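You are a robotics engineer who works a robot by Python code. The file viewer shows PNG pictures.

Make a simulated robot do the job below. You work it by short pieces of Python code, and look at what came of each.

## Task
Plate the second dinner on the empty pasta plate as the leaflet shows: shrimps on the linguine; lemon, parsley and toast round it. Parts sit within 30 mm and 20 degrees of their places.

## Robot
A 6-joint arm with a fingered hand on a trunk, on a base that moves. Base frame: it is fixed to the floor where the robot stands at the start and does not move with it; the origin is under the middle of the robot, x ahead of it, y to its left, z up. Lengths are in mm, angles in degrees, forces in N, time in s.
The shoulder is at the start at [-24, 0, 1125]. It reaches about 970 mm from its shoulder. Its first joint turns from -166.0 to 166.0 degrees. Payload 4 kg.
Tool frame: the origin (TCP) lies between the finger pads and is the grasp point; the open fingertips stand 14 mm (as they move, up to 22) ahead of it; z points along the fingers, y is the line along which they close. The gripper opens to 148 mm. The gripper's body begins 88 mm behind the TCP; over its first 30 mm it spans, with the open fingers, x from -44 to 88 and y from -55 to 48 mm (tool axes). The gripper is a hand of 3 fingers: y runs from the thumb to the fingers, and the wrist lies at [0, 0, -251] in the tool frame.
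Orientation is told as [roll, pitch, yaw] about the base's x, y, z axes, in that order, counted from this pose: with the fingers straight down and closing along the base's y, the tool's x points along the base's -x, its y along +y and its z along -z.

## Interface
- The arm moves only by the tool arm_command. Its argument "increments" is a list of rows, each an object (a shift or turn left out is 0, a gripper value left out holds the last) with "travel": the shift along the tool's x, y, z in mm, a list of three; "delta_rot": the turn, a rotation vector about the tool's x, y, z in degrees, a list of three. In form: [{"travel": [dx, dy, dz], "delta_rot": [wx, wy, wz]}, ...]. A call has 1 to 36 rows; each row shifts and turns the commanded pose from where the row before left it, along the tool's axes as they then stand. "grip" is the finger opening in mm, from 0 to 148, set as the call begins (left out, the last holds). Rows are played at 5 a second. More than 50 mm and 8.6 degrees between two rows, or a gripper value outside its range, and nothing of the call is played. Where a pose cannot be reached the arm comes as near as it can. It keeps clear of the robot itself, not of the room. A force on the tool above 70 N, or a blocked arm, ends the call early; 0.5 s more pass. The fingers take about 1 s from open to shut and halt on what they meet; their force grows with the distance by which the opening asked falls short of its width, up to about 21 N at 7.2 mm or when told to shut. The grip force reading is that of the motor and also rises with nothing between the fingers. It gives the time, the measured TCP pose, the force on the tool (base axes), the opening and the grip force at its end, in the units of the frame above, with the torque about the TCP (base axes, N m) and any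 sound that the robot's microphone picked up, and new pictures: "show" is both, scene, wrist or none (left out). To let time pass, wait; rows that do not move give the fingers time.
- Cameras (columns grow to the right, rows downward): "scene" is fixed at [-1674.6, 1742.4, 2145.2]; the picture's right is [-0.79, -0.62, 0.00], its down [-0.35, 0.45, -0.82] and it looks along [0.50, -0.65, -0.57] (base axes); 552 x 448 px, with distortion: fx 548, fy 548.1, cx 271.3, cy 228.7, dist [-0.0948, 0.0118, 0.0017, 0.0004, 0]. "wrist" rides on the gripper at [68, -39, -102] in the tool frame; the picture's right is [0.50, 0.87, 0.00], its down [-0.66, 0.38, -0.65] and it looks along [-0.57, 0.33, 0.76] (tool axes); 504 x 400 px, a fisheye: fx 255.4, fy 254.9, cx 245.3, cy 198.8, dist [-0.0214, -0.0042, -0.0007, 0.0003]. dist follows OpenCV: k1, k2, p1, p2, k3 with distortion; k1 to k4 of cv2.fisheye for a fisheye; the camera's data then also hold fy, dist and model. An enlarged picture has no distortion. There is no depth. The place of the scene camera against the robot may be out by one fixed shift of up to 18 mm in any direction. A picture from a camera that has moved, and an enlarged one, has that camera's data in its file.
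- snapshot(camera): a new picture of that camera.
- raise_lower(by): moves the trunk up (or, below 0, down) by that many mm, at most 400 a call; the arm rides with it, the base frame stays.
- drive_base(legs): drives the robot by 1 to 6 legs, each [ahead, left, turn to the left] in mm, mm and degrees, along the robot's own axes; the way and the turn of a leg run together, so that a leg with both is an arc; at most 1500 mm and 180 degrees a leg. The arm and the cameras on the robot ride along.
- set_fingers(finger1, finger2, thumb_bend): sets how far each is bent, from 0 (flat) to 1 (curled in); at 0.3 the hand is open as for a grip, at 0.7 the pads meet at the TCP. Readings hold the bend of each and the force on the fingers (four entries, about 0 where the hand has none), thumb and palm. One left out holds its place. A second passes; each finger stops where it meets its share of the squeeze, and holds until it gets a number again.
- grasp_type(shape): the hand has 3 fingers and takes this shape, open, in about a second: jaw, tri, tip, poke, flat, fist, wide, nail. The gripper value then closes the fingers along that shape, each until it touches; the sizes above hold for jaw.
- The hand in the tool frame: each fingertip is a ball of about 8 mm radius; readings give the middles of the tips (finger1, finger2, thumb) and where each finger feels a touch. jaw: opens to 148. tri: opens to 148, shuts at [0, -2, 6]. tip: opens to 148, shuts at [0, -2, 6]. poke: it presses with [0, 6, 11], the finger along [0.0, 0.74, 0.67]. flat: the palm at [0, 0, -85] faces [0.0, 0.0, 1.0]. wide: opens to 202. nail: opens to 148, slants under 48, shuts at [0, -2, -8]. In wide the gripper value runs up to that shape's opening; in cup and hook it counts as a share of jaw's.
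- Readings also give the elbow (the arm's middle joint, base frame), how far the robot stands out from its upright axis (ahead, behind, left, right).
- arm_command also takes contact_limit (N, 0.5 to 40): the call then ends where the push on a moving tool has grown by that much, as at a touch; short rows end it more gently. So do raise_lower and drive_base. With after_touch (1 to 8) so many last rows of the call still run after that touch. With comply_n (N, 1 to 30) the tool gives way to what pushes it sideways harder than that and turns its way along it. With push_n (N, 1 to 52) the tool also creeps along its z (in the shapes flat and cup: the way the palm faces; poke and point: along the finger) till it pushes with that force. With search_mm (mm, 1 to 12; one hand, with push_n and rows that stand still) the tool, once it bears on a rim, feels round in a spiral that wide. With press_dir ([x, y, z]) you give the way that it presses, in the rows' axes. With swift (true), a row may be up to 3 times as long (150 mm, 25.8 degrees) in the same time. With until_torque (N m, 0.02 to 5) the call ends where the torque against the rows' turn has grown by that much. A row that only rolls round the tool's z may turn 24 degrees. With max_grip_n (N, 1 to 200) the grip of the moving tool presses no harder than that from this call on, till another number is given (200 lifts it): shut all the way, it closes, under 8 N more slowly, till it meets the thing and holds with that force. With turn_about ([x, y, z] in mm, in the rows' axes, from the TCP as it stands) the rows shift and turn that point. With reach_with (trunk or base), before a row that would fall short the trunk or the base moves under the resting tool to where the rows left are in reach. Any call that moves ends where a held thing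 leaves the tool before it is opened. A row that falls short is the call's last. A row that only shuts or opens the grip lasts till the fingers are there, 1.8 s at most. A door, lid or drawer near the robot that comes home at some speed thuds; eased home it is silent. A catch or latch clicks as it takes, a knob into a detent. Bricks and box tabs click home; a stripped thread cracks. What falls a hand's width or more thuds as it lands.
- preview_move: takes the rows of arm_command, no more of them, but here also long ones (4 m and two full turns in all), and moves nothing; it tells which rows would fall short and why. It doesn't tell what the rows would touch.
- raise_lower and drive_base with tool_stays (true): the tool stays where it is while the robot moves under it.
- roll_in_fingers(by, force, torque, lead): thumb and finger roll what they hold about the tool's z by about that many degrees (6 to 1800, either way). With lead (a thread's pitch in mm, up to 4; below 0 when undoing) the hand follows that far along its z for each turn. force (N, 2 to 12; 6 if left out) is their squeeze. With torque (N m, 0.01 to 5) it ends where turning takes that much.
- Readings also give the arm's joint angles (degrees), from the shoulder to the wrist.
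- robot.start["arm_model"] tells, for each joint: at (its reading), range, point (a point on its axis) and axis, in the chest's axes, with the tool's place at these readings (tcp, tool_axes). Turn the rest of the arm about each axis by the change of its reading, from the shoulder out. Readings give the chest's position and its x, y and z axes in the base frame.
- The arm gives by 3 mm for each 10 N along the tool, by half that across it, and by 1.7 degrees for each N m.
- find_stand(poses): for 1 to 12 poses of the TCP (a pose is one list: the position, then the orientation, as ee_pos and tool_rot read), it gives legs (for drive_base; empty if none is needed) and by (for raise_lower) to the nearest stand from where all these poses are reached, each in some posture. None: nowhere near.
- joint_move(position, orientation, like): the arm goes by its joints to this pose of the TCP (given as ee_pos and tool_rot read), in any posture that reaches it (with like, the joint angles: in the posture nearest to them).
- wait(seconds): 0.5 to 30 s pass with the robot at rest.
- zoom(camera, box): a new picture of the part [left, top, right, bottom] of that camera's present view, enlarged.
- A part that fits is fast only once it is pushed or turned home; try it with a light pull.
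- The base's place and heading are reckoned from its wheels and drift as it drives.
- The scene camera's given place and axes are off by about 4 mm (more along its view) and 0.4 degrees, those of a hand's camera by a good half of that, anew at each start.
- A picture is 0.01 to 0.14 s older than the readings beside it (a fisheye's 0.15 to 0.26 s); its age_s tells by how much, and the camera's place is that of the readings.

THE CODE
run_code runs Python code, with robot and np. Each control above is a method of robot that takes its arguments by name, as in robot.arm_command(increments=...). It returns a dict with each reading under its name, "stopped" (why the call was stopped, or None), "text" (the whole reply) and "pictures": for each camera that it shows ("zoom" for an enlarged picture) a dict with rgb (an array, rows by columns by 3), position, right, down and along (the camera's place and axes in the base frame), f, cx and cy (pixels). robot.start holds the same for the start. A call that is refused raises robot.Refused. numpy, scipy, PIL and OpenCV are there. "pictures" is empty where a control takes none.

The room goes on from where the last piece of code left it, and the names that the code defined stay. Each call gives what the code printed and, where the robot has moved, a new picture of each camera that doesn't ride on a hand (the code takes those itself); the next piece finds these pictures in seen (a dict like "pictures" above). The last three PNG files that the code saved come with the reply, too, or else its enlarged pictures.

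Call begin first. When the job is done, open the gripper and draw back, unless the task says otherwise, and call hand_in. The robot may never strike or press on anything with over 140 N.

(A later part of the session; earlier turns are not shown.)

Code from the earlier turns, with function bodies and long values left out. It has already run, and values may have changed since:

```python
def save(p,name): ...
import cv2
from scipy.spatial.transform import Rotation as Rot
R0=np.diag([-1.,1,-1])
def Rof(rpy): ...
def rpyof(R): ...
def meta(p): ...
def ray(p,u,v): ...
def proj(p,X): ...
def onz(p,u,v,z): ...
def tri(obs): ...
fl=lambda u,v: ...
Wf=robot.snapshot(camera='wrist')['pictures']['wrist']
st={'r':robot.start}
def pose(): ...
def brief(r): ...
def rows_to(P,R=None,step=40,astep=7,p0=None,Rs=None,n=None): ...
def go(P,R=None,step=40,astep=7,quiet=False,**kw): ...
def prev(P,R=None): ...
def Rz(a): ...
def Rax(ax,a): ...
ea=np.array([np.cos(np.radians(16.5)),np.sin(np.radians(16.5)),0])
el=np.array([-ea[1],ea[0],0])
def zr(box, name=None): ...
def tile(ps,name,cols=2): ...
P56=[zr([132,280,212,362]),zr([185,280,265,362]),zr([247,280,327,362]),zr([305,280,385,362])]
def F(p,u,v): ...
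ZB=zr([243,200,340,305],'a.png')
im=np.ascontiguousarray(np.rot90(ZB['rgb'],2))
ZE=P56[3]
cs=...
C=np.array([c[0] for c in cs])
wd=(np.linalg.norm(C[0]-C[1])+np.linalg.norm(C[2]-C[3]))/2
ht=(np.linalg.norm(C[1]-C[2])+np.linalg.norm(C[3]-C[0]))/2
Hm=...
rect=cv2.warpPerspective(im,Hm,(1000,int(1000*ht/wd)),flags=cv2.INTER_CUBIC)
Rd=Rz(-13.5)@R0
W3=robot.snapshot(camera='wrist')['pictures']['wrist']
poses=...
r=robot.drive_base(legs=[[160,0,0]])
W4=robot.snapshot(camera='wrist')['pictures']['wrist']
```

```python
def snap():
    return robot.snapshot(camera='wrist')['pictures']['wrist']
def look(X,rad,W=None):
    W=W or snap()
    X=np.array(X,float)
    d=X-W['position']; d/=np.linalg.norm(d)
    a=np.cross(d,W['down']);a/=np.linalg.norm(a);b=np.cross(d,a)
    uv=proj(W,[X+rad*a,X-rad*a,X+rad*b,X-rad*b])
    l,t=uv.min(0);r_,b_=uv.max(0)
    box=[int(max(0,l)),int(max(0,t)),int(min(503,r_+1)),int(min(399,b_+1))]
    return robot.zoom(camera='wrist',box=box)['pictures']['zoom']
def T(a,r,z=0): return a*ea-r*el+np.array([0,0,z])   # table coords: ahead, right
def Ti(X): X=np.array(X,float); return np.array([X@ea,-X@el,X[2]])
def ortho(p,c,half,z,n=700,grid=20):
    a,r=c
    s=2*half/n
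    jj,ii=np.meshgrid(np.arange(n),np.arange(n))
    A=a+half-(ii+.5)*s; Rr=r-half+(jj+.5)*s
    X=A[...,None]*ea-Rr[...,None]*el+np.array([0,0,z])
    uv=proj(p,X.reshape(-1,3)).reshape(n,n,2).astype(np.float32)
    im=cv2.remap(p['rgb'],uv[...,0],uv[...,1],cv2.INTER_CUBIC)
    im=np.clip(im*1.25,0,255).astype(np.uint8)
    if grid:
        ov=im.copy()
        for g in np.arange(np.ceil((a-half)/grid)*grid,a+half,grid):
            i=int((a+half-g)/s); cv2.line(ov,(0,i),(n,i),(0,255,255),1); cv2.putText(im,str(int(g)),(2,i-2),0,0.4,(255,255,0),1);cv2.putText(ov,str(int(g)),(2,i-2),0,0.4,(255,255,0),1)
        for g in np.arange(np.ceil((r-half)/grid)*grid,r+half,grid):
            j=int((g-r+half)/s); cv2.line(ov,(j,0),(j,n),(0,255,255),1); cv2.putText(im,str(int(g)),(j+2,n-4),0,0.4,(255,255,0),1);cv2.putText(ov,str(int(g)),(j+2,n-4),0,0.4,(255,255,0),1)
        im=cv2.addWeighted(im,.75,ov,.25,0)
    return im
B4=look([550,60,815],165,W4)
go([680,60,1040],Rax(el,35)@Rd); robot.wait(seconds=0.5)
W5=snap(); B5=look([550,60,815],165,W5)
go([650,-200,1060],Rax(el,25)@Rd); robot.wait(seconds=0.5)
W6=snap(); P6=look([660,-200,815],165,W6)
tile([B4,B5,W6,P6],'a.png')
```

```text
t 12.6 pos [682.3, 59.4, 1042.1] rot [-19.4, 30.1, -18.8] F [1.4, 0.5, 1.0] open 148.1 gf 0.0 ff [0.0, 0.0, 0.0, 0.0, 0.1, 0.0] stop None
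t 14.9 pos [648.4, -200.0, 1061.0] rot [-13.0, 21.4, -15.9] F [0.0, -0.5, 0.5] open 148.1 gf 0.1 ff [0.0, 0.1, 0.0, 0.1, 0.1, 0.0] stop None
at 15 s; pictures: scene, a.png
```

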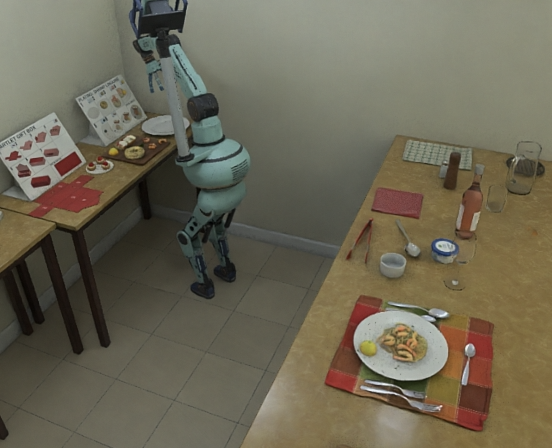

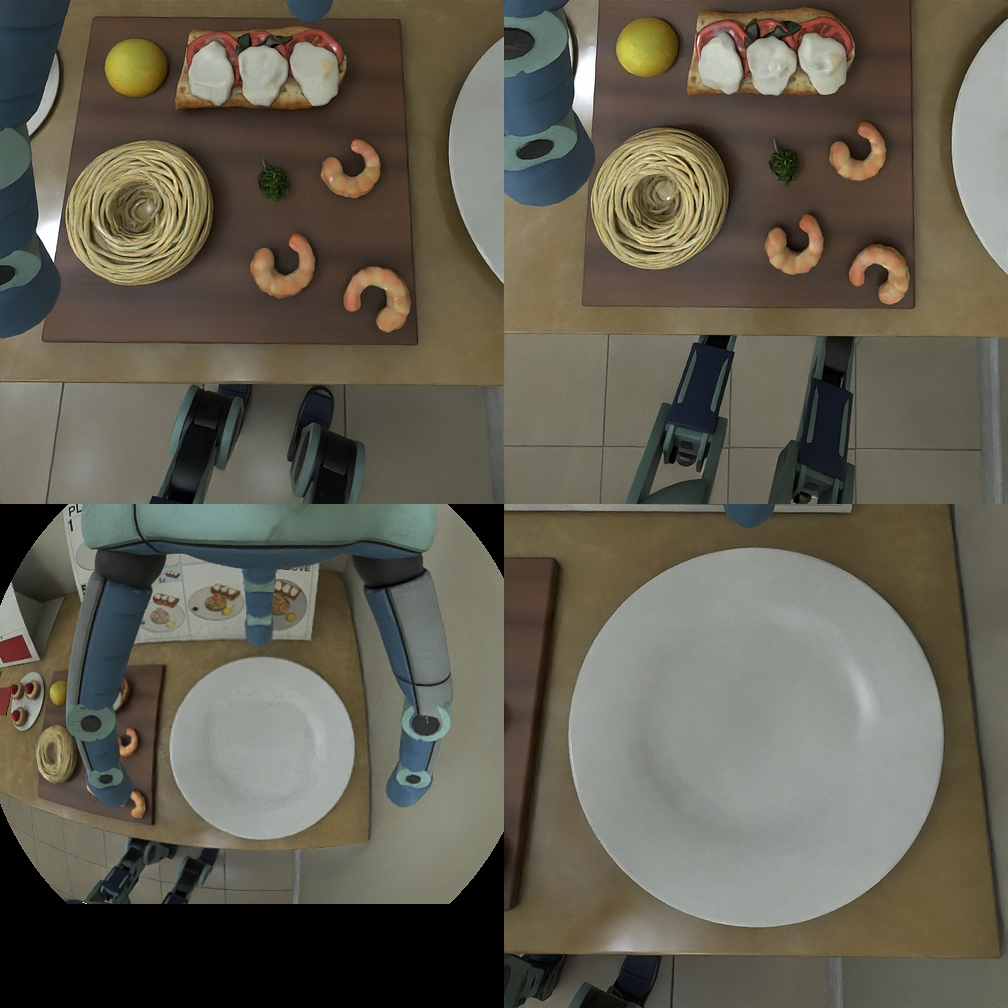

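```python
def tt(obs):
    X,e=tri(obs); return Ti(X),e
print('BL',tt([F(B4,42,341),F(B5,78,305)]))
print('BR',tt([F(B4,418,343),F(B5,410,307),F(W6,154,823-504)]))
print('TR',tt([F(B4,401,20),F(P6,53,55)]))
print('stem',tt([F(B4,263,159),F(B5,774-504,141)]))
for uv in [(331,470),(340,470)]: print('wall',Ti(onz(*F(P6,*uv),80)))
print('table corner',Ti(onz(*F(P6,496,452),800)), Ti(onz(*F(P6,446,3),800)),Ti(onz(*F(P6,10,447),800)))
# plate rim by contour in several views
def rimpts(p,seed):
    im=p['rgb'].astype(float); g=im.min(2); sat=im.max(2)-im.min(2)
    m=((g>110)&(sat<22)).astype(np.uint8)
    m=cv2.morphologyEx(m,cv2.MORPH_OPEN,np.ones((5,5),np.uint8))
    n,lab=cv2.connectedComponents(m); k=lab[int(seed[1]),int(seed[0])]
    cs,_=cv2.findContours((lab==k).astype(np.uint8),cv2.RETR_EXTERNAL,cv2.CHAIN_APPROX_NONE)
    return max(cs,key=len)[:,0].astype(float)
from scipy.optimize import least_squares
def fitc(P):
    f=lambda q:np.linalg.norm(P-q[:2],axis=1)-q[2]
    s=least_squares(f,[*P.mean(0),100],loss='cauchy',f_scale=1.); return s.x,np.median(np.abs(s.fun))
c6=rimpts(P6,(250,250)); c0=rimpts(Wf,(165,207))
for z in (810,815,820,825,830):
    print(z,fitc(np.array([Ti(onz(P6,*q,z))[:2] for q in c6[::5]])),fitc(np.array([Ti(onz(Wf,*q,z))[:2] for q in c0[::2]])))
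save(ortho(B4,(545,100),150,822,n=900),'a.png')
save(ortho(B5,(545,100),150,822,n=900),'b.png')
```

```text
BL (array([451.38, -68.95, 808.2 ]), [0.1, 0.1])
BR (array([449.71, 210.91, 804.43]), [0.1, 2.4, 2.3])
TR (array([717.76, 212.52, 808.22]), [0.3, 0.3])
stem (array([587.18,  91.67, 817.64]), [0.1, 0.1])
wall [167.71 549.88  80.  ]
wall [167.76 567.7   80.  ]
table corner [419.58 551.98 800.  ] [773.51 556.27 800.  ] [421.66 212.   800.  ]
810 (array([583.82, 381.09, 143.62]), np.float64(0.16589336407463406)) (array([596.83, 382.33, 142.4 ]), np.float64(0.7694369662851841))
815 (array([583.21, 381.01, 141.71]), np.float64(0.16373533539974972)) (array([591.5 , 381.16, 140.72]), np.float64(0.7598518984825091))
820 (array([582.6 , 380.93, 139.81]), np.float64(0.16157602739345123)) (array([586.18, 379.99, 139.04]), np.float64(0.7501145023265678))
825 (array([581.99, 380.85, 137.91]), np.float64(0.15941542820893062)) (array([580.85, 378.82, 137.36]), np.float64(0.7403931676332718))
830 (array([581.38, 380.77, 136.  ]), np.float64(0.1572535434476947)) (array([575.53, 377.65, 135.68]), np.float64(0.730676922013231))
at 15 s; pictures: a.png, b.png
```

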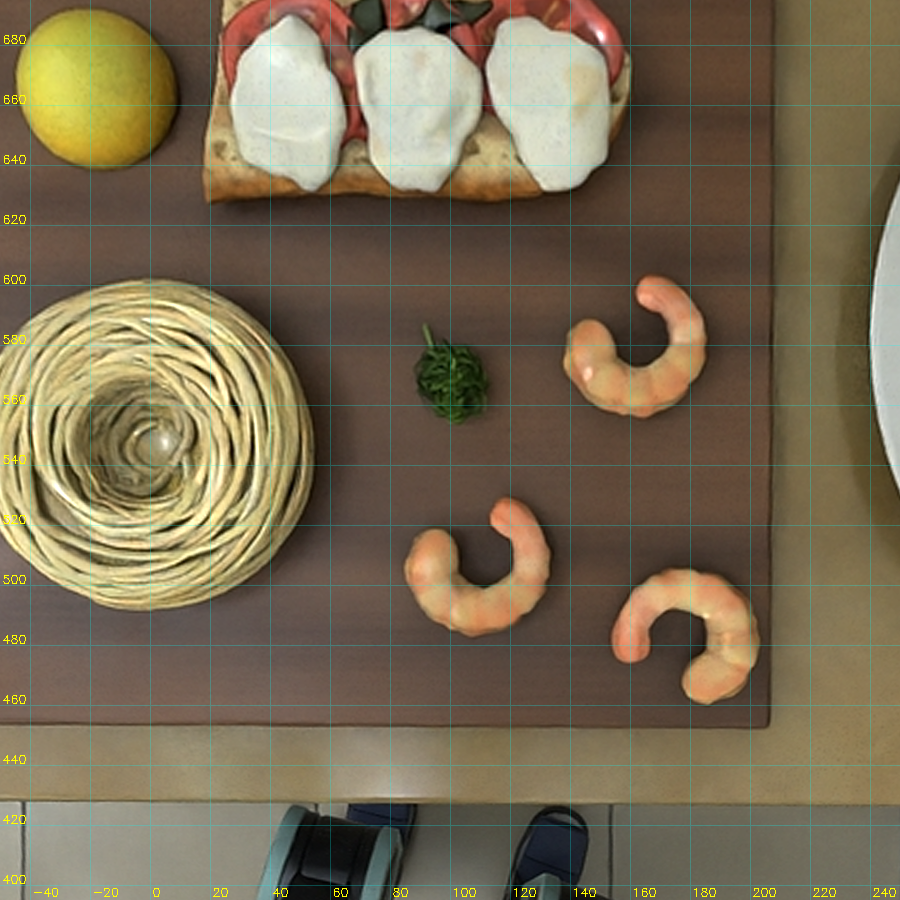

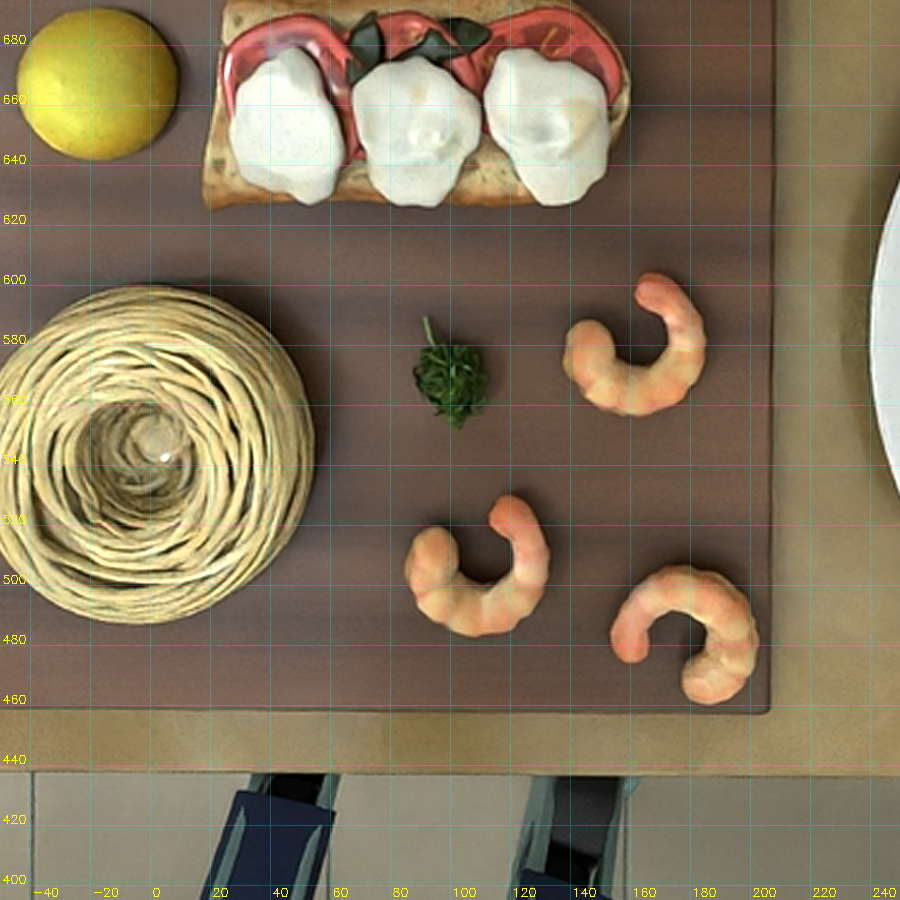

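```python
go([750,-195,965],Rax(el,-8)@Rd); robot.wait(seconds=0.5)
W7=snap(); L7=look([882,-158,868],72,W7); L7b=look([880,-159,862],26,W7)
go([735,-20,1000],Rax(el,-20)@Rd); robot.wait(seconds=0.5)
W8=snap()
tile([W7,L7,L7b,W8],'a.png')
go([600,60,1000],Rd)
for g in (135,120,110,90,70,60,50,40,30,20,10,0,148):
    r=robot.arm_command(increments=[{}]*3,grip=g); st['r']=r
    print(g,r['opening'],r['fingertips'],r['bend'],r['grasp_force'])
```

```text
t 16.8 pos [750.0, -195.2, 964.1] rot [3.9, -6.5, -13.8] F [0.0, -0.4, 0.3] open 148.1 gf 0.0 ff [0.0, 0.0, 0.1, 0.0, 0.0, 0.0] stop None
t 18.7 pos [735.6, -20.4, 1000.9] rot [10.2, -17.6, -15.0] F [0.0, -0.4, 0.9] open 148.1 gf 0.0 ff [0.0, 0.0, 0.0, 0.0, 0.1, 0.0] stop None
t 20.4 pos [598.4, 57.6, 998.2] rot [-0.2, -0.1, -13.7] F [-0.6, -0.2, 0.4] open 148.1 gf 0.0 ff [0.1, 0.1, 0.0, 0.1, 0.1, 0.0] stop None
135 133.6 [[64.4, 38.0, 6.3], [-65.3, 37.8, 5.8], [0.4, -76.5, 6.0]] [0.34, 0.34, 0.34] 0.0
120 116.7 [[57.9, 33.4, 6.2], [-57.7, 33.2, 5.8], [-0.3, -67.7, 6.1]] [0.38, 0.38, 0.39] 0.1
110 107.0 [[53.6, 31.6, 5.7], [-54.0, 32.0, 5.9], [0.3, -63.2, 6.8]] [0.4, 0.4, 0.42] 0.0
90 88.5 [[45.1, 25.7, 6.5], [-46.2, 25.3, 6.6], [0.4, -52.2, 6.2]] [0.46, 0.46, 0.46] 0.0
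70 69.7 [[37.6, 21.6, 5.7], [-37.1, 21.8, 5.8], [0.3, -43.0, 6.8]] [0.52, 0.51, 0.51] 0.0
60 60.0 [[31.7, 19.9, 6.3], [-32.9, 19.2, 5.8], [0.1, -37.6, 6.4]] [0.54, 0.54, 0.54] 0.1
50 50.3 [[27.9, 15.5, 5.6], [-28.6, 15.2, 6.6], [-0.2, -32.9, 6.1]] [0.57, 0.57, 0.56] 0.1
40 39.7 [[24.6, 14.0, 5.5], [-24.3, 14.8, 6.2], [-0.4, -27.8, 6.5]] [0.59, 0.59, 0.59] 0.0
30 30.4 [[19.1, 11.2, 5.7], [-19.1, 10.5, 5.3], [0.3, -21.9, 6.2]] [0.63, 0.63, 0.62] 0.0
20 20.1 [[14.3, 9.4, 4.8], [-15.2, 9.1, 6.1], [0.3, -18.0, 6.3]] [0.65, 0.65, 0.64] 0.0
10 9.2 [[8.3, 5.4, 4.3], [-7.8, 5.4, 4.1], [0.8, -9.9, 4.5]] [0.7, 0.7, 0.68] 0.1
0 0.0 [[4.6, 3.7, 4.8], [-4.7, 4.1, 5.1], [-0.2, -5.2, 5.2]] [0.71, 0.71, 0.7] 21.0
148 147.1 [[70.6, 40.9, 6.7], [-71.0, 39.7, 5.9], [0.0, -82.8, 6.1]] [0.3, 0.3, 0.3] 0.1
at 37 s; pictures: scene, a.png
```

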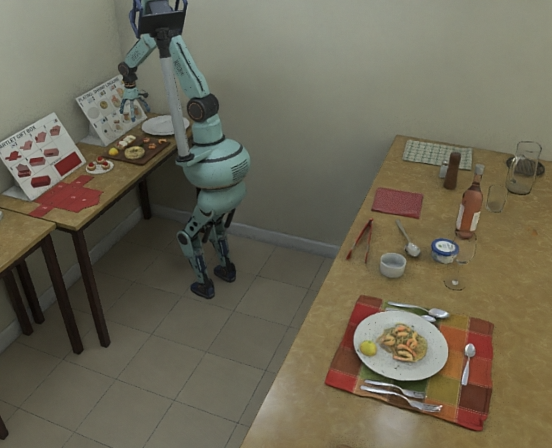

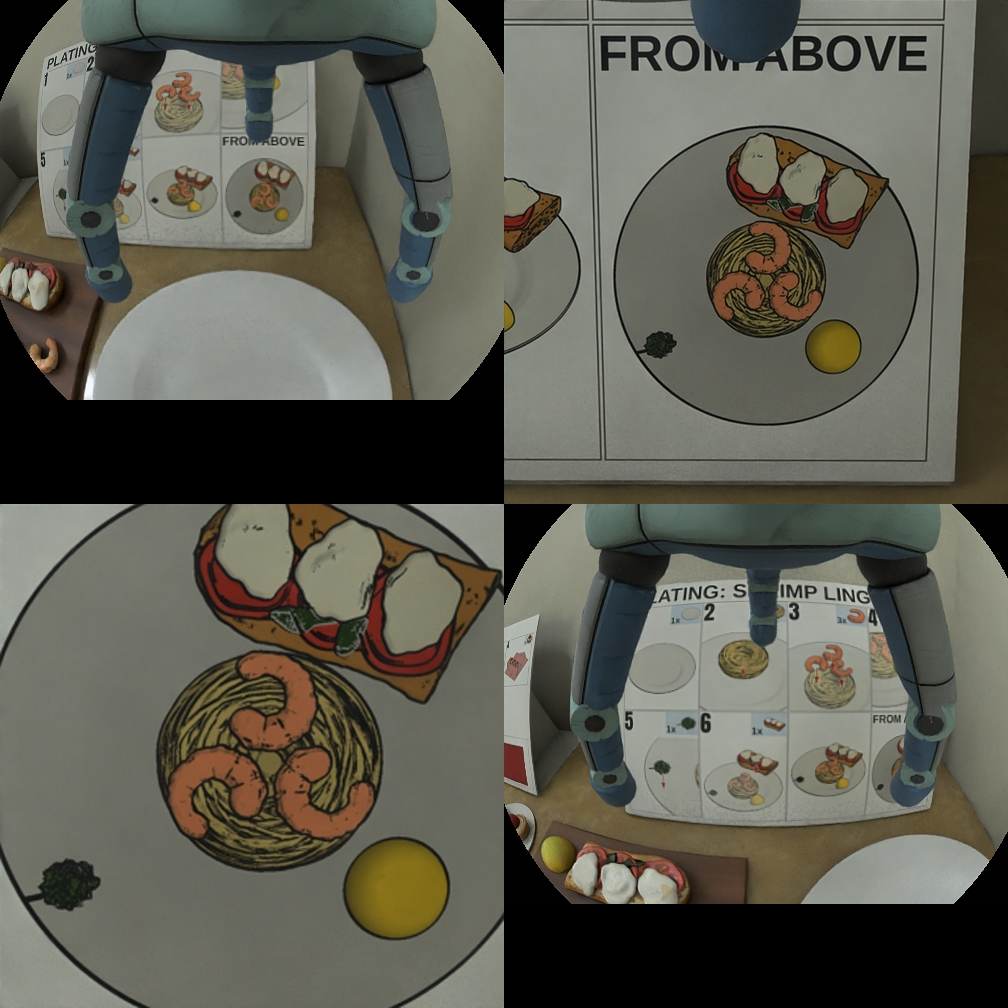

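```python
go(T(580,0,960),Rax(el,35)@Rd); robot.wait(seconds=0.5)
W9=snap(); N9=look(T(545,0,830),62,W9); M9=look(T(665,50,825),110,W9)
go(T(440,30,930),Rax(el,-5)@Rd); robot.wait(seconds=0.5)
W10=snap(); N10=look(T(545,0,830),65,W10); M10=look(T(665,50,825),110,W10)
tile([N9,M9,N10,M10],'a.png')
save(ortho(N9,(545,0),70,835,n=700),'b.png')
```

```text
t 38.9 pos [555.1, 166.4, 962.4] rot [-19.3, 29.8, -18.5] F [-0.4, 0.8, -0.3] open 147.1 gf 0.1 ff [0.1, 0.0, 0.0, 0.1, 0.0, 0.1] stop None
t 41.1 pos [430.9, 99.7, 927.6] rot [2.8, -4.4, -13.7] F [0.3, -1.0, 0.9] open 147.1 gf 0.1 ff [0.1, 0.0, 0.0, 0.1, 0.0, 0.0] stop None
at 42 s; pictures: scene, a.png, b.png
```

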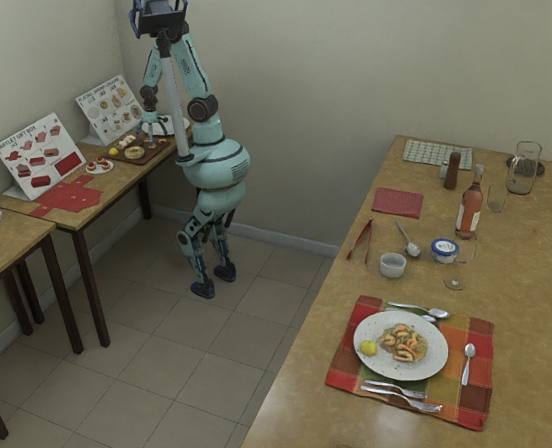

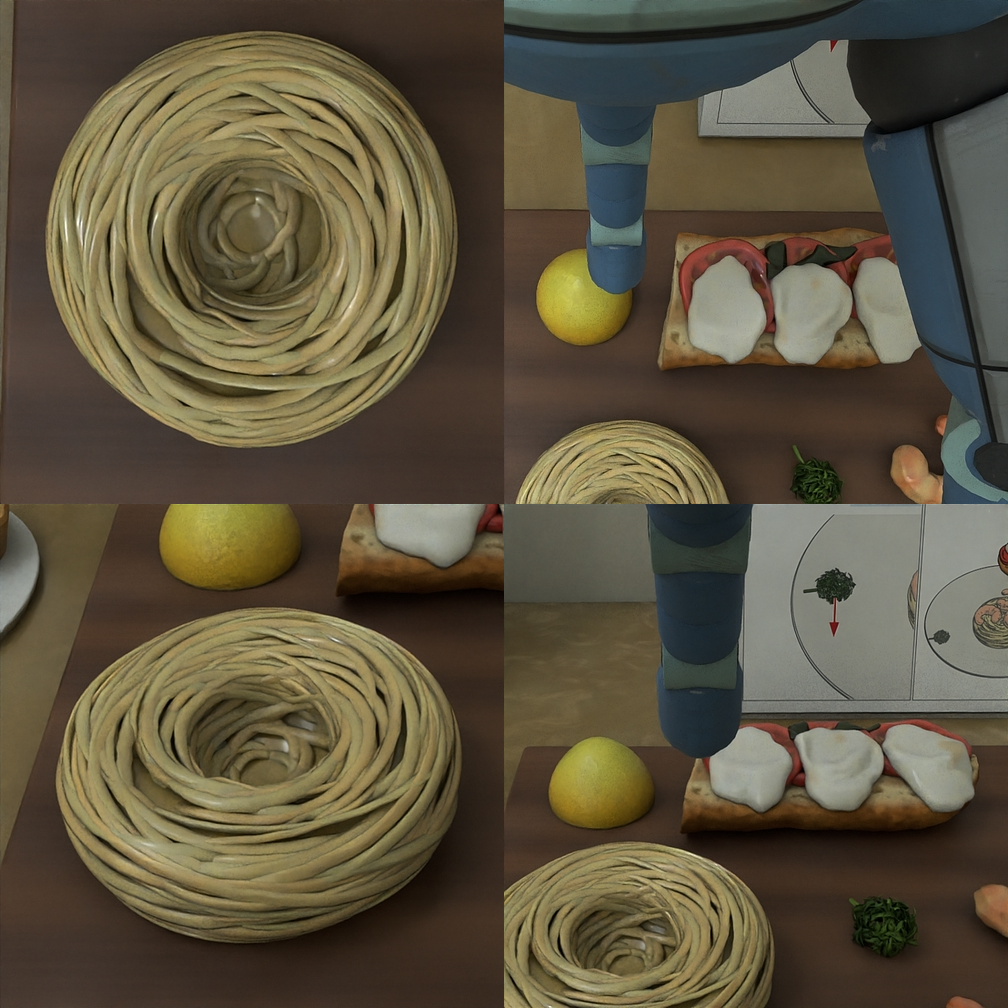

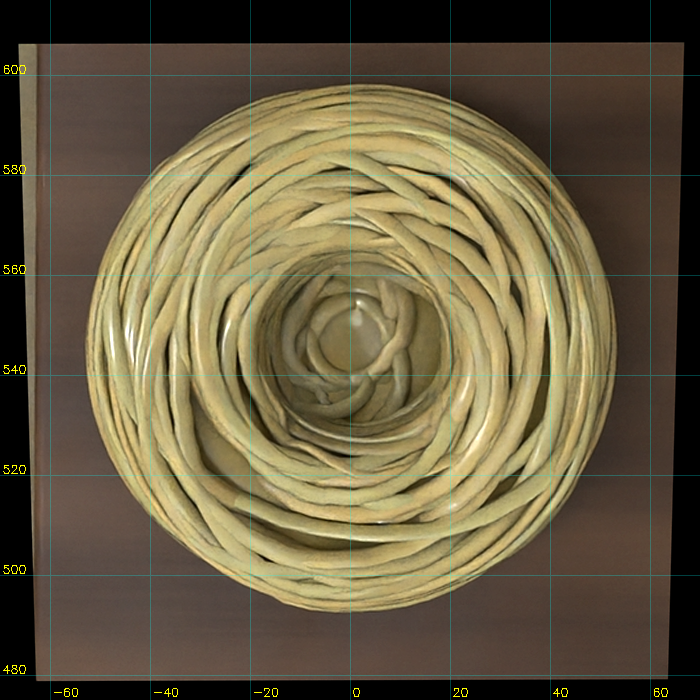

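```python
def gray(im): return cv2.cvtColor(im,cv2.COLOR_RGB2GRAY).astype(np.float32)
def height(ps,c,half=6,zs=np.arange(800,870,1.)):
    best=[]
    for z in zs:
        ims=[gray(ortho(p,c,half,z,n=36,grid=0)) for p in ps]
        ims=[(i-i.mean())/(i.std()+1e-6) for i in ims]
        best.append(np.mean([(ims[i]*ims[j]).mean() for i in range(len(ims)) for j in range(i)]))
    k=int(np.argmax(best)); return zs[k],round(float(best[k]),2)
for rr in (0,22,28,34,40,46):
    print(rr,[height([N9,B4,B5],(545+rr*np.sin(a),rr*np.cos(a))) for a in np.radians([0,90,180,270])])
print('board',[height([B4,B5],c,15) for c in [(451,100),(451,0),(451,200)]])
print('toast',[height([B4,B5,M9],c,6) for c in [(682,72),(682,100),(640,68),(636,24),(660,45),(660,90),(694,30),(629,50)]])
print('shr',[height([B4,B5],c,8) for c in [(505,93),(490,110),(522,121),(575,145),(466,188)]], height([B4,B5],(568,100),7))
# leaflet to metric
im=np.ascontiguousarray(np.rot90(L7['rgb'],2))
Hm=cv2.getPerspectiveTransform(np.float32([(595-504,25),(945-504,26),(926-504,460),(605-504,459)]),np.float32([(0,0),(1000,0),(1000,1318),(0,1318)]))
rect=cv2.warpPerspective(im,Hm,(1000,1318),flags=cv2.INTER_CUBIC)
g=gray(rect); pts=[]
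for a in np.radians(np.arange(0,360,3)):
    rs=np.arange(430,480,.5); xs=497+rs*np.cos(a); ys=745+rs*np.sin(a)
    v=cv2.remap(g,xs[None].astype(np.float32),ys[None].astype(np.float32),cv2.INTER_LINEAR)[0]; k=np.argmin(v); pts.append((xs[k],ys[k]))
pts=np.array(pts); q,e=fitc(pts); print(q,e,cv2.fitEllipse(pts.astype(np.float32)))
s=q[2]/138.5/3   # 3 px per mm
Am=np.array([[s,0,q[0]-450*s],[0,s,q[1]-450*s],[0,0,1]])
LM=cv2.warpPerspective(im,np.linalg.inv(Am)@Hm,(900,900),flags=cv2.INTER_CUBIC); LM=np.clip(LM*1.6,0,255).astype(np.uint8)
v=LM.copy()
for k in range(-140,141,20):
    cv2.line(v,(450+3*k,0),(450+3*k,900),(0,255,255),1); cv2.line(v,(0,450+3*k),(900,450+3*k),(0,255,255),1)
v=cv2.addWeighted(LM,.75,v,.25,0)
for k in range(-140,141,20):
    cv2.putText(v,str(k),(452+3*k,895),0,.4,(0,0,255),1);cv2.putText(v,str(k),(2,448-3*k),0,.4,(0,0,255),1)
save(v,'a.png')
def pol(im,c,sc):
    rs=np.arange(20,50,.33); an=np.radians(np.arange(0,360,1.))
    xs=c[0]+sc*rs[:,None]*np.cos(an); ys=c[1]-sc*rs[:,None]*np.sin(an)
    return cv2.remap(im,xs.astype(np.float32),ys.astype(np.float32),cv2.INTER_LINEAR)
NO=ortho(N9,(545.5,0),70,845,n=420,grid=0)
pa=pol(LM,(450,450),3); pb=pol(NO,(210,210),3)
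mk=cv2.erode((pa[...,0].astype(float)-pa[...,1]<35).astype(np.uint8),np.ones((9,9)))>0
hp=lambda x:cv2.GaussianBlur(x,(0,0),1)-cv2.GaussianBlur(x,(0,0),5)
ga=hp(gray(pa)); gb=hp(gray(pb)); ga-=ga.mean(1,keepdims=True); gb-=gb.mean(1,keepdims=True)
sc=np.array([np.corrcoef(ga[mk],np.roll(gb,k,1)[mk])[0,1] for k in range(360)])
print([(int(k),round(sc[k],2)) for k in np.argsort(-sc)[:25]],sc.std())
save(cv2.resize(np.vstack([pa,pb]),None,fx=3,fy=3),'b.png')
```

```text
0 [(np.float64(821.0), 0.42), (np.float64(821.0), 0.42), (np.float64(821.0), 0.42), (np.float64(821.0), 0.42)]
22 [(np.float64(832.0), 0.67), (np.float64(839.0), 0.63), (np.float64(836.0), 0.75), (np.float64(834.0), 0.45)]
28 [(np.float64(838.0), 0.85), (np.float64(840.0), 0.26), (np.float64(837.0), 0.77), (np.float64(847.0), 0.41)]
34 [(np.float64(838.0), 0.81), (np.float64(840.0), 0.29), (np.float64(838.0), 0.82), (np.float64(838.0), 0.33)]
40 [(np.float64(839.0), 0.87), (np.float64(825.0), 0.19), (np.float64(839.0), 0.76), (np.float64(839.0), 0.42)]
46 [(np.float64(839.0), 0.79), (np.float64(836.0), 0.53), (np.float64(837.0), 0.59), (np.float64(843.0), 0.55)]
board [(np.float64(810.0), 0.93), (np.float64(809.0), 0.96), (np.float64(821.0), 0.79)]
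toast [(np.float64(841.0), 0.65), (np.float64(819.0), 0.45), (np.float64(844.0), 0.9), (np.float64(833.0), 0.79), (np.float64(858.0), 0.38), (np.float64(846.0), 0.68), (np.float64(832.0), 0.94), (np.float64(831.0), 0.93)]
shr [(np.float64(824.0), 0.91), (np.float64(826.0), 0.91), (np.float64(822.0), 0.94), (np.float64(822.0), 0.91), (np.float64(824.0), 0.93)] (np.float64(827.0), 0.57)
[495.78 744.22 456.63] 0.7894319578733757 ((495.1722412109375, 744.5076293945312), (910.00390625, 915.0867309570312), 165.39598083496094)
[(193, np.float64(0.28)), (194, np.float64(0.28)), (192, np.float64(0.27)), (195, np.float64(0.27)), (191, np.float64(0.26)), (196, np.float64(0.25)), (190, np.float64(0.24)), (197, np.float64(0.23)), (189, np.float64(0.21)), (198, np.float64(0.2)), (188, np.float64(0.18)), (199, np.float64(0.17)), (200, np.float64(0.15)), (187, np.float64(0.14)), (111, np.float64(0.12)), (112, np.float64(0.12)), (110, np.float64(0.12)), (113, np.float64(0.12)), (109, np.float64(0.12)), (201, np.float64(0.12)), (108, np.float64(0.11)), (114, np.float64(0.11)), (107, np.float64(0.1)), (115, np.float64(0.1)), (186, np.float64(0.1))] 0.06839074838863045
at 42 s; pictures: a.png, b.png
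```

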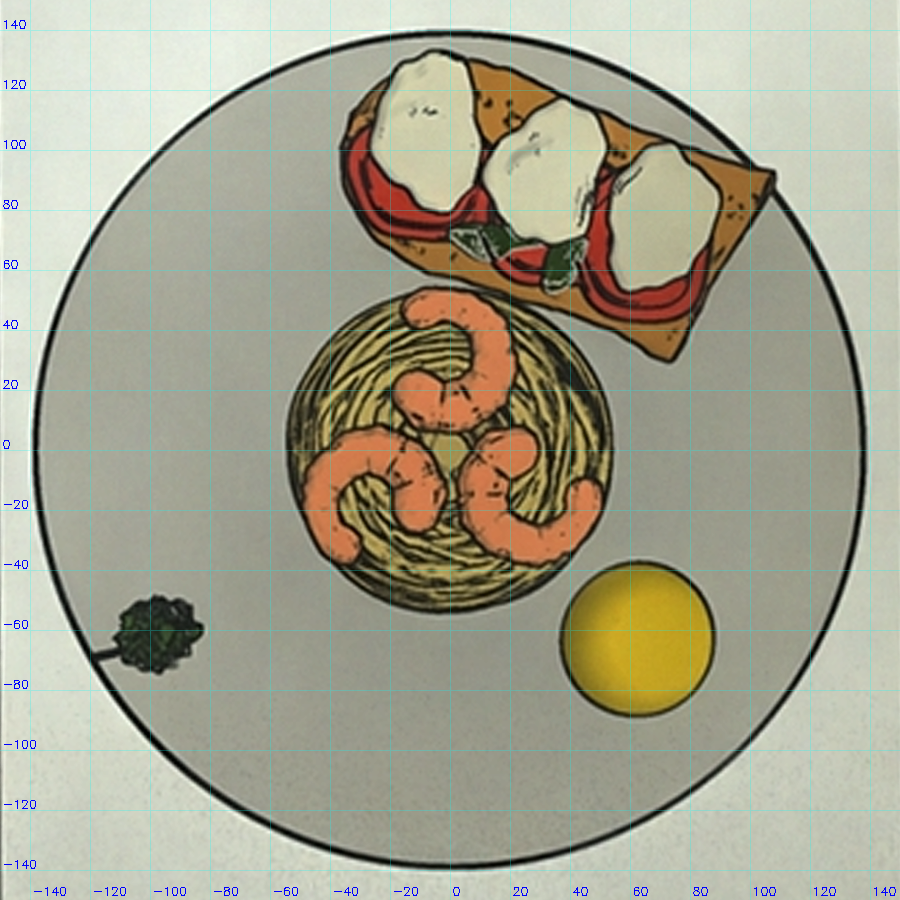

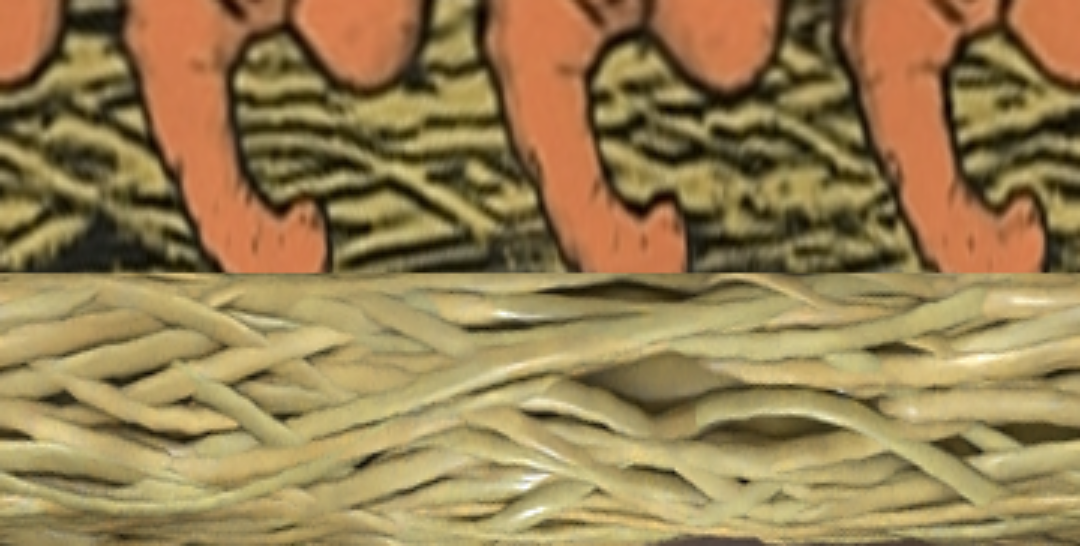

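```python
NO=ortho(N9,(545.3,0),70,839,n=420,grid=0)
pb=pol(NO,(210,210),3); gb=hp(gray(pb)); gb-=gb.mean(1,keepdims=True)
sc=np.array([np.corrcoef(ga[mk],np.roll(gb,k,1)[mk])[0,1] for k in range(360)]); print(np.argmax(sc),sc.max(),sc.std())
NR=cv2.warpAffine(NO,cv2.getRotationMatrix2D((210,210),float(np.argmax(sc)),1),(420,420))
save(cv2.resize(np.hstack([LM[240:660,240:660],NR]),None,fx=1.6,fy=1.6,interpolation=cv2.INTER_CUBIC),'a.png')
def shr_mask(im):
    f=im.astype(float); m=((f[...,0]>165)&(f[...,0]-f[...,2]>50)&(f[...,0]-f[...,1]>15)).astype(np.uint8)
    return cv2.morphologyEx(m,cv2.MORPH_CLOSE,np.ones((5,5),np.uint8))
f=LM.astype(float); lm=((f[...,0]>150)&(f[...,0]-f[...,1]>55)&(f[...,1]>85)&(f[...,2]>55)).astype(np.uint8)
lm[:280]=0
n,lab,stats,cen=cv2.connectedComponentsWithStats(lm)
LS=[]
for k in range(1,n):
    if stats[k,4]>3000:
        m=cv2.morphologyEx((lab==k).astype(np.uint8),cv2.MORPH_CLOSE,np.ones((9,9),np.uint8)); m=cv2.dilate(m,np.ones((5,5),np.uint8))
        ys,xs=np.nonzero(m); LS.append((m,np.array([xs.mean(),ys.mean()]))); print('leaf shrimp (right,ahead)',(xs.mean()-450)/3,(450-ys.mean())/3,m.sum()/9)
def crop(m,c,n=240,ang=0):
    M=cv2.getRotationMatrix2D((float(c[0]),float(c[1])),ang,1); M[:,2]+=np.array([n/2,n/2])-c
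    return cv2.warpAffine(m,M,(n,n))
SH=[];vis=[]
for c in [(505,110),(578,162),(484,180)]:
    o=ortho(B5,c,40,819,n=240,grid=0); m=shr_mask(o)
    n,lab,stats,cen=cv2.connectedComponentsWithStats(m); k=1+np.argmax(stats[1:,4]); m=(lab==k).astype(np.uint8)
    cc=cen[k]; pos=(c[0]+40-cc[1]/3,c[1]-40+cc[0]/3); SH.append((m,cc,pos)); vis.append(np.hstack([o,np.repeat(m[...,None]*255,3,2)]))
    res=[]
    for L,lc in LS:
        t=crop(L,lc); io=[]
        for a in range(360):
            u=crop(m,cc,ang=a); io.append((u&t).sum()/(u|t).sum())
        res.append((int(np.argmax(io)),round(max(io),2)))
    print('shrimp at',pos,m.sum()/9,res)
save(np.vstack(vis),'b.png')
```

```text
194 0.36502894350010023 0.08829981501796123
leaf shrimp (right,ahead) 3.4685003129717606 29.359770241908752 1005.8888888888889
leaf shrimp (right,ahead) -26.985665884805844 -11.99337279868945 994.7777777777778
leaf shrimp (right,ahead) 24.239912758996713 -17.773355143584144 1018.8888888888889
shrimp at (np.float64(500.9063424947146), np.float64(109.94679351656096)) 1051.111111111111 [(61, np.float64(0.88)), (181, np.float64(0.87)), (300, np.float64(0.85))]
shrimp at (np.float64(574.6398359948209), np.float64(163.38767803193787)) 1029.7777777777778 [(49, np.float64(0.89)), (168, np.float64(0.88)), (290, np.float64(0.9))]
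shrimp at (np.float64(482.2865874835035), np.float64(181.086580537612)) 1066.4444444444443 [(296, np.float64(0.86)), (54, np.float64(0.84)), (174, np.float64(0.87))]
at 42 s; pictures: a.png, b.png
```

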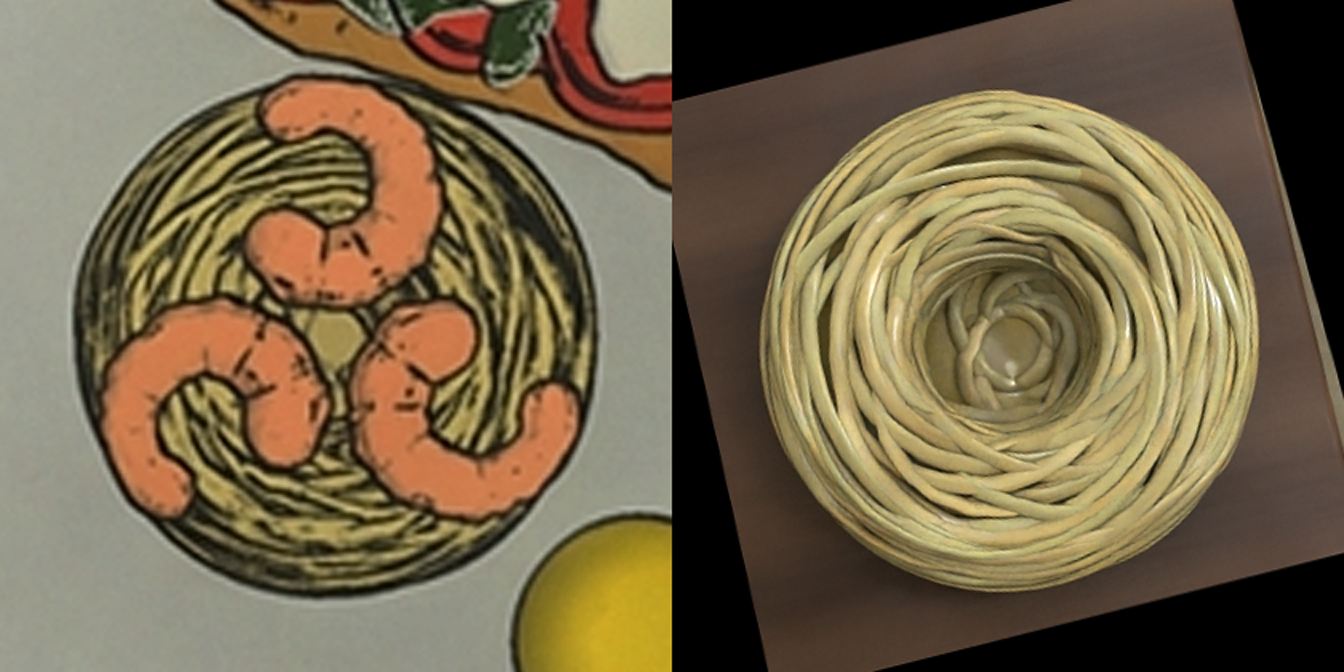

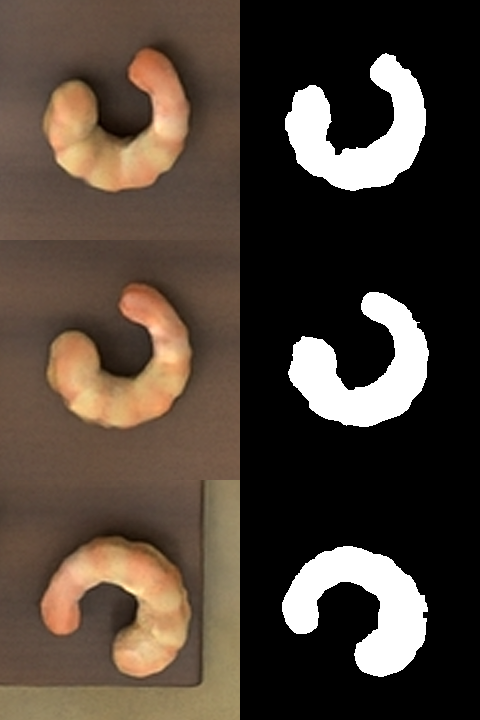

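```python
def Ry(yaw): return Rz(yaw)@R0
def tips():
    p,R=pose(); return np.array([Ti(p+R@np.array(t)) for t in st['r']['fingertips']])
def wait(s=.5):
    r=robot.wait(seconds=s); st['r']=r; return r
def fine(P,R,tol=0.8,n=3,**kw):
    for i in range(n):
        p,Rc=pose()
        if np.linalg.norm(p-P)<tol and np.degrees(np.linalg.norm(Rot.from_matrix(Rc.T@R).as_rotvec()))<0.6: break
        go(P,R,quiet=True,**kw); wait()
    brief(st['r']); print('  table',Ti(pose()[0]))
def grip(g,n=3,**kw):
    r=robot.arm_command(increments=[{}]*n,grip=g,**kw); st['r']=r; brief(r); return r
go(T(545.3,0,920),Ry(11.5)); grip(138)
go(T(545.3,0,870),Ry(11.5),step=15); wait(); fine(T(545.3,0,870),Ry(11.5))
print(tips())
W=snap(); save(np.rot90(W['rgb'],2),'a.png')
print(st['r']['text'])
```

```text
t 42.9 pos [524.7, 151.5, 918.3] rot [0.0, 0.2, 11.8] F [-0.7, 0.2, 0.6] open 147.1 gf 0.0 ff [0.0, 0.0, 0.1, 0.0, 0.0, 0.0] stop None
t 44.3 pos [524.7, 151.5, 918.3] rot [0.0, 0.2, 11.8] F [-0.4, 0.7, -0.6] open 136.8 gf 0.0 ff [0.0, 0.1, 0.1, 0.1, 0.1, 0.0] stop None
t 45.7 pos [521.5, 154.3, 871.5] rot [-0.1, 0.1, 11.1] F [-0.2, 0.2, -0.2] open 137.4 gf 0.0 ff [0.0, 0.0, 0.1, 0.0, 0.0, 0.1] stop None
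t 48.0 pos [522.6, 154.4, 870.0] rot [-0.1, 0.1, 11.7] F [-0.1, 0.6, 0.6] open 137.4 gf 0.1 ff [0.0, 0.0, 0.1, 0.0, 0.1, 0.1] stop None
  table [544.93   0.38 870.  ]
[[482.52 -44.08 863.75]
 [614.69 -33.39 863.91]
 [538.47  77.22 864.13]]
time: 48.0
ee_pos: [522.6, 154.4, 870.0]
tool_rot: [-0.1, 0.1, 11.7]
contact_force: [-0.1, 0.6, 0.6]
mean force: [-0.09, -0.18, -0.17]
torque: [0.01, -0.01, 0.0]
opening: 137.4
grasp_force: 0.1
shape: jaw
bend: [0.33, 0.33, 0.33]
finger forces: [0.0, 0.0, 0.1, 0.0, 0.1, 0.1]
fingertips: [[65.9, 39.1, 6.3], [-66.7, 39.5, 5.9], [0.0, -77.1, 6.0]]
joint angles: [-22.3, 26.3, 0.0, 121.6, -6.9, 25.4, -73.4]
elbow: [362.2, 72.6, 1417.9]
trunk travel left (down, up): [-275.0, 42.0]
robot x, y, heading: [162.3, -1.0, -0.3]
stands out: [435.0, 278.0, 355.0, 260.0]
chest position: [106.3, -2.2, 1129.4]
chest axes: [[0.9912, -0.0003, -0.1323], [0.0003, 1.0, 0.0], [0.1323, 0.0, 0.9912]]
at 48 s; pictures: scene, a.png
```

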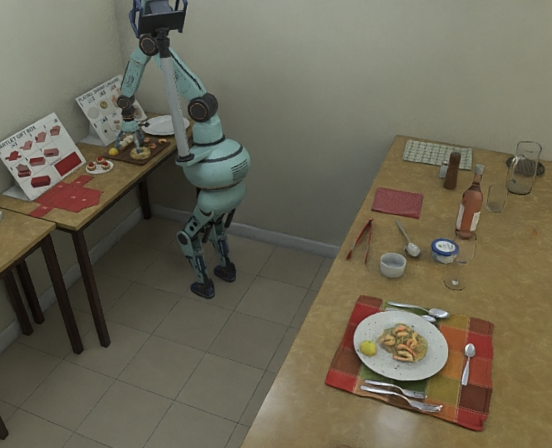

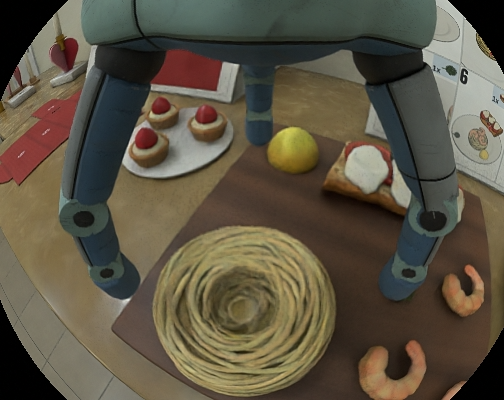

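```python
print(meta(W)); W=snap(); print(meta(W))
o=ortho(W,(545,20),110,828,n=800)
cv2.circle(o,(int(400-20*800/220),400),int(54*800/220),(255,0,0),1)
save(o,'a.png')
print(proj(W,T(545.3,0,828)))
p,R=pose(); print(R.T@(W['position']-p), R.T@W['along'], proj(W,[p+R@np.array(t) for t in st['r']['fingertips']]))
save(W,'b.png')
```

```text
{'position': array([464.2, 103.6, 973. ]), 'right': array([-0.66,  0.75, -0.  ]), 'down': array([0.57, 0.5 , 0.65]), 'along': array([ 0.49,  0.43, -0.76]), 'f': 255.4, 'cx': 245.3, 'cy': 198.8, 'fy': 254.9, 'dist': array([-0.02, -0.  , -0.  ,  0.  ]), 'model': 'fisheye', 'age_s': 0.211}
{'position': array([464.2, 103.6, 973. ]), 'right': array([-0.66,  0.75, -0.  ]), 'down': array([0.57, 0.5 , 0.65]), 'along': array([ 0.49,  0.43, -0.76]), 'f': 255.4, 'cx': 245.3, 'cy': 198.8, 'fy': 254.9, 'dist': array([-0.02, -0.  , -0.  ,  0.  ]), 'model': 'fisheye', 'age_s': 0.211}
[[244.35 143.65]]
[  67.67  -38.08 -102.82] [-0.57  0.33  0.76] [[378.56 116.09]
 [245.54 261.84]
 [108.58 115.3 ]]
at 48 s; pictures: a.png, b.png
```

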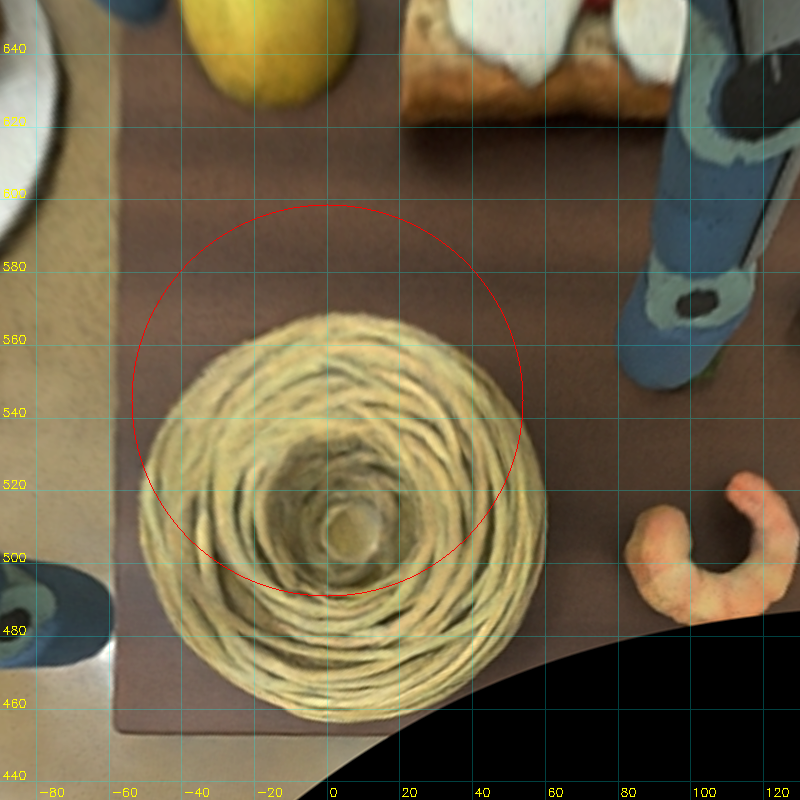

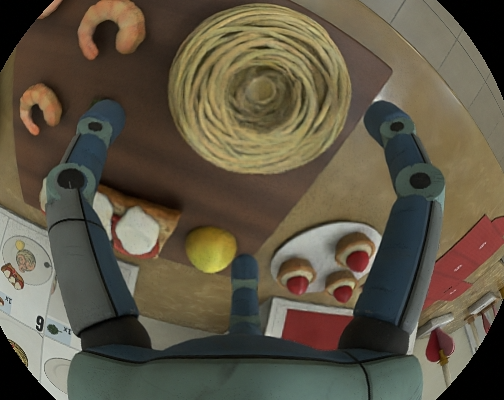

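```python
tile([ortho(q,(560,40),140,828,n=500) for q in (W4,W9,W10,W)],'a.png')
r=robot.zoom(camera='scene',box=[95,90,185,180]); save(r['pictures']['zoom'],'b.png')
```

```text
at 48 s; pictures: a.png, b.png
```

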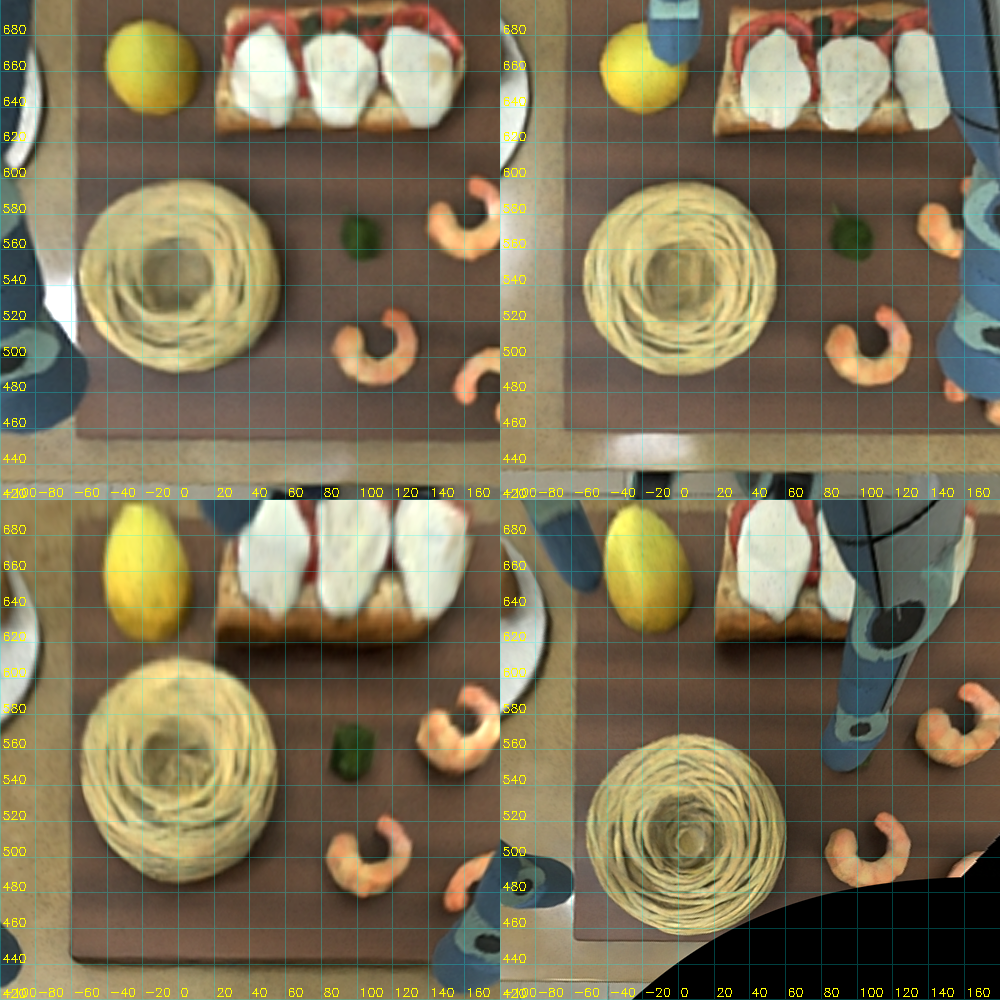

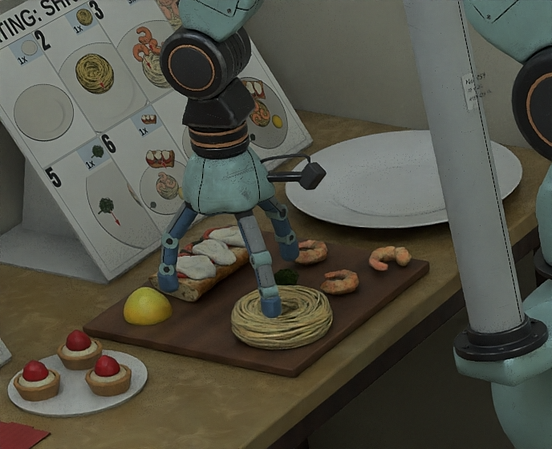

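```python
def nest_fit(p,c,z=828):
    o=ortho(p,c,80,z,n=480,grid=0); f=o.astype(float)
    m=((f[...,1]>105)&(f[...,1]-f[...,2]>28)&(f[...,0]-f[...,1]<32)).astype(np.uint8)
    m=cv2.morphologyEx(m,cv2.MORPH_CLOSE,np.ones((9,9),np.uint8)); m=cv2.morphologyEx(m,cv2.MORPH_OPEN,np.ones((15,15),np.uint8))
    cs,_=cv2.findContours(m,cv2.RETR_EXTERNAL,cv2.CHAIN_APPROX_NONE); P=max(cs,key=cv2.contourArea)[:,0].astype(float)
    q,e=fitc(P); return (c[0]+80-(q[1]+.5)/3,c[1]-80+(q[0]+.5)/3),q[2]/3,e/3
def nest_yaw(p,c,z):
    pb=pol(ortho(p,c,70,z,n=420,grid=0),(210,210),3); gb=hp(gray(pb)); gb-=gb.mean(1,keepdims=True)
    g0=hp(gray(pol(NR,(210,210),3))); g0-=g0.mean(1,keepdims=True)
    sc=np.array([np.corrcoef(g0.ravel(),np.roll(gb,k,1).ravel())[0,1] for k in range(360)]); return int(np.argmax(sc)),sc.max()
go(T(540,4,920),Ry(11.5),step=15); go(T(560,4,940),Rax(el,20)@Rd); wait()
W=snap(); N=look(T(513,4,830),70,W)
c,rad,e=nest_fit(N,(513,4)); print(c,rad,e,nest_yaw(N,c,839), nest_fit(N9,(545,0)))
tile([ortho(N,c,80,828,n=500),W],'a.png')
```

```text
t 49.2 pos [519.1, 149.4, 919.5] rot [-0.1, 0.0, 11.2] F [0.4, 0.7, -0.2] open 137.4 gf 0.1 ff [0.1, 0.1, 0.0, 0.0, 0.0, 0.1] stop None
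t 50.7 pos [540.0, 156.3, 940.6] rot [-10.0, 17.0, -15.0] F [0.7, -0.5, 0.6] open 137.4 gf 0.0 ff [0.0, 0.0, 0.1, 0.0, 0.1, 0.0] stop None
(np.float64(511.3882860755024), np.float64(6.7875550676050125)) 54.16537841147101 0.2297360897295467 (192, np.float64(0.7431033693406166)) ((np.float64(544.633963526824), np.float64(0.18679263179568295)), np.float64(53.96650880056251), np.float64(0.23043556720096112))
at 51 s; pictures: scene, a.png
```

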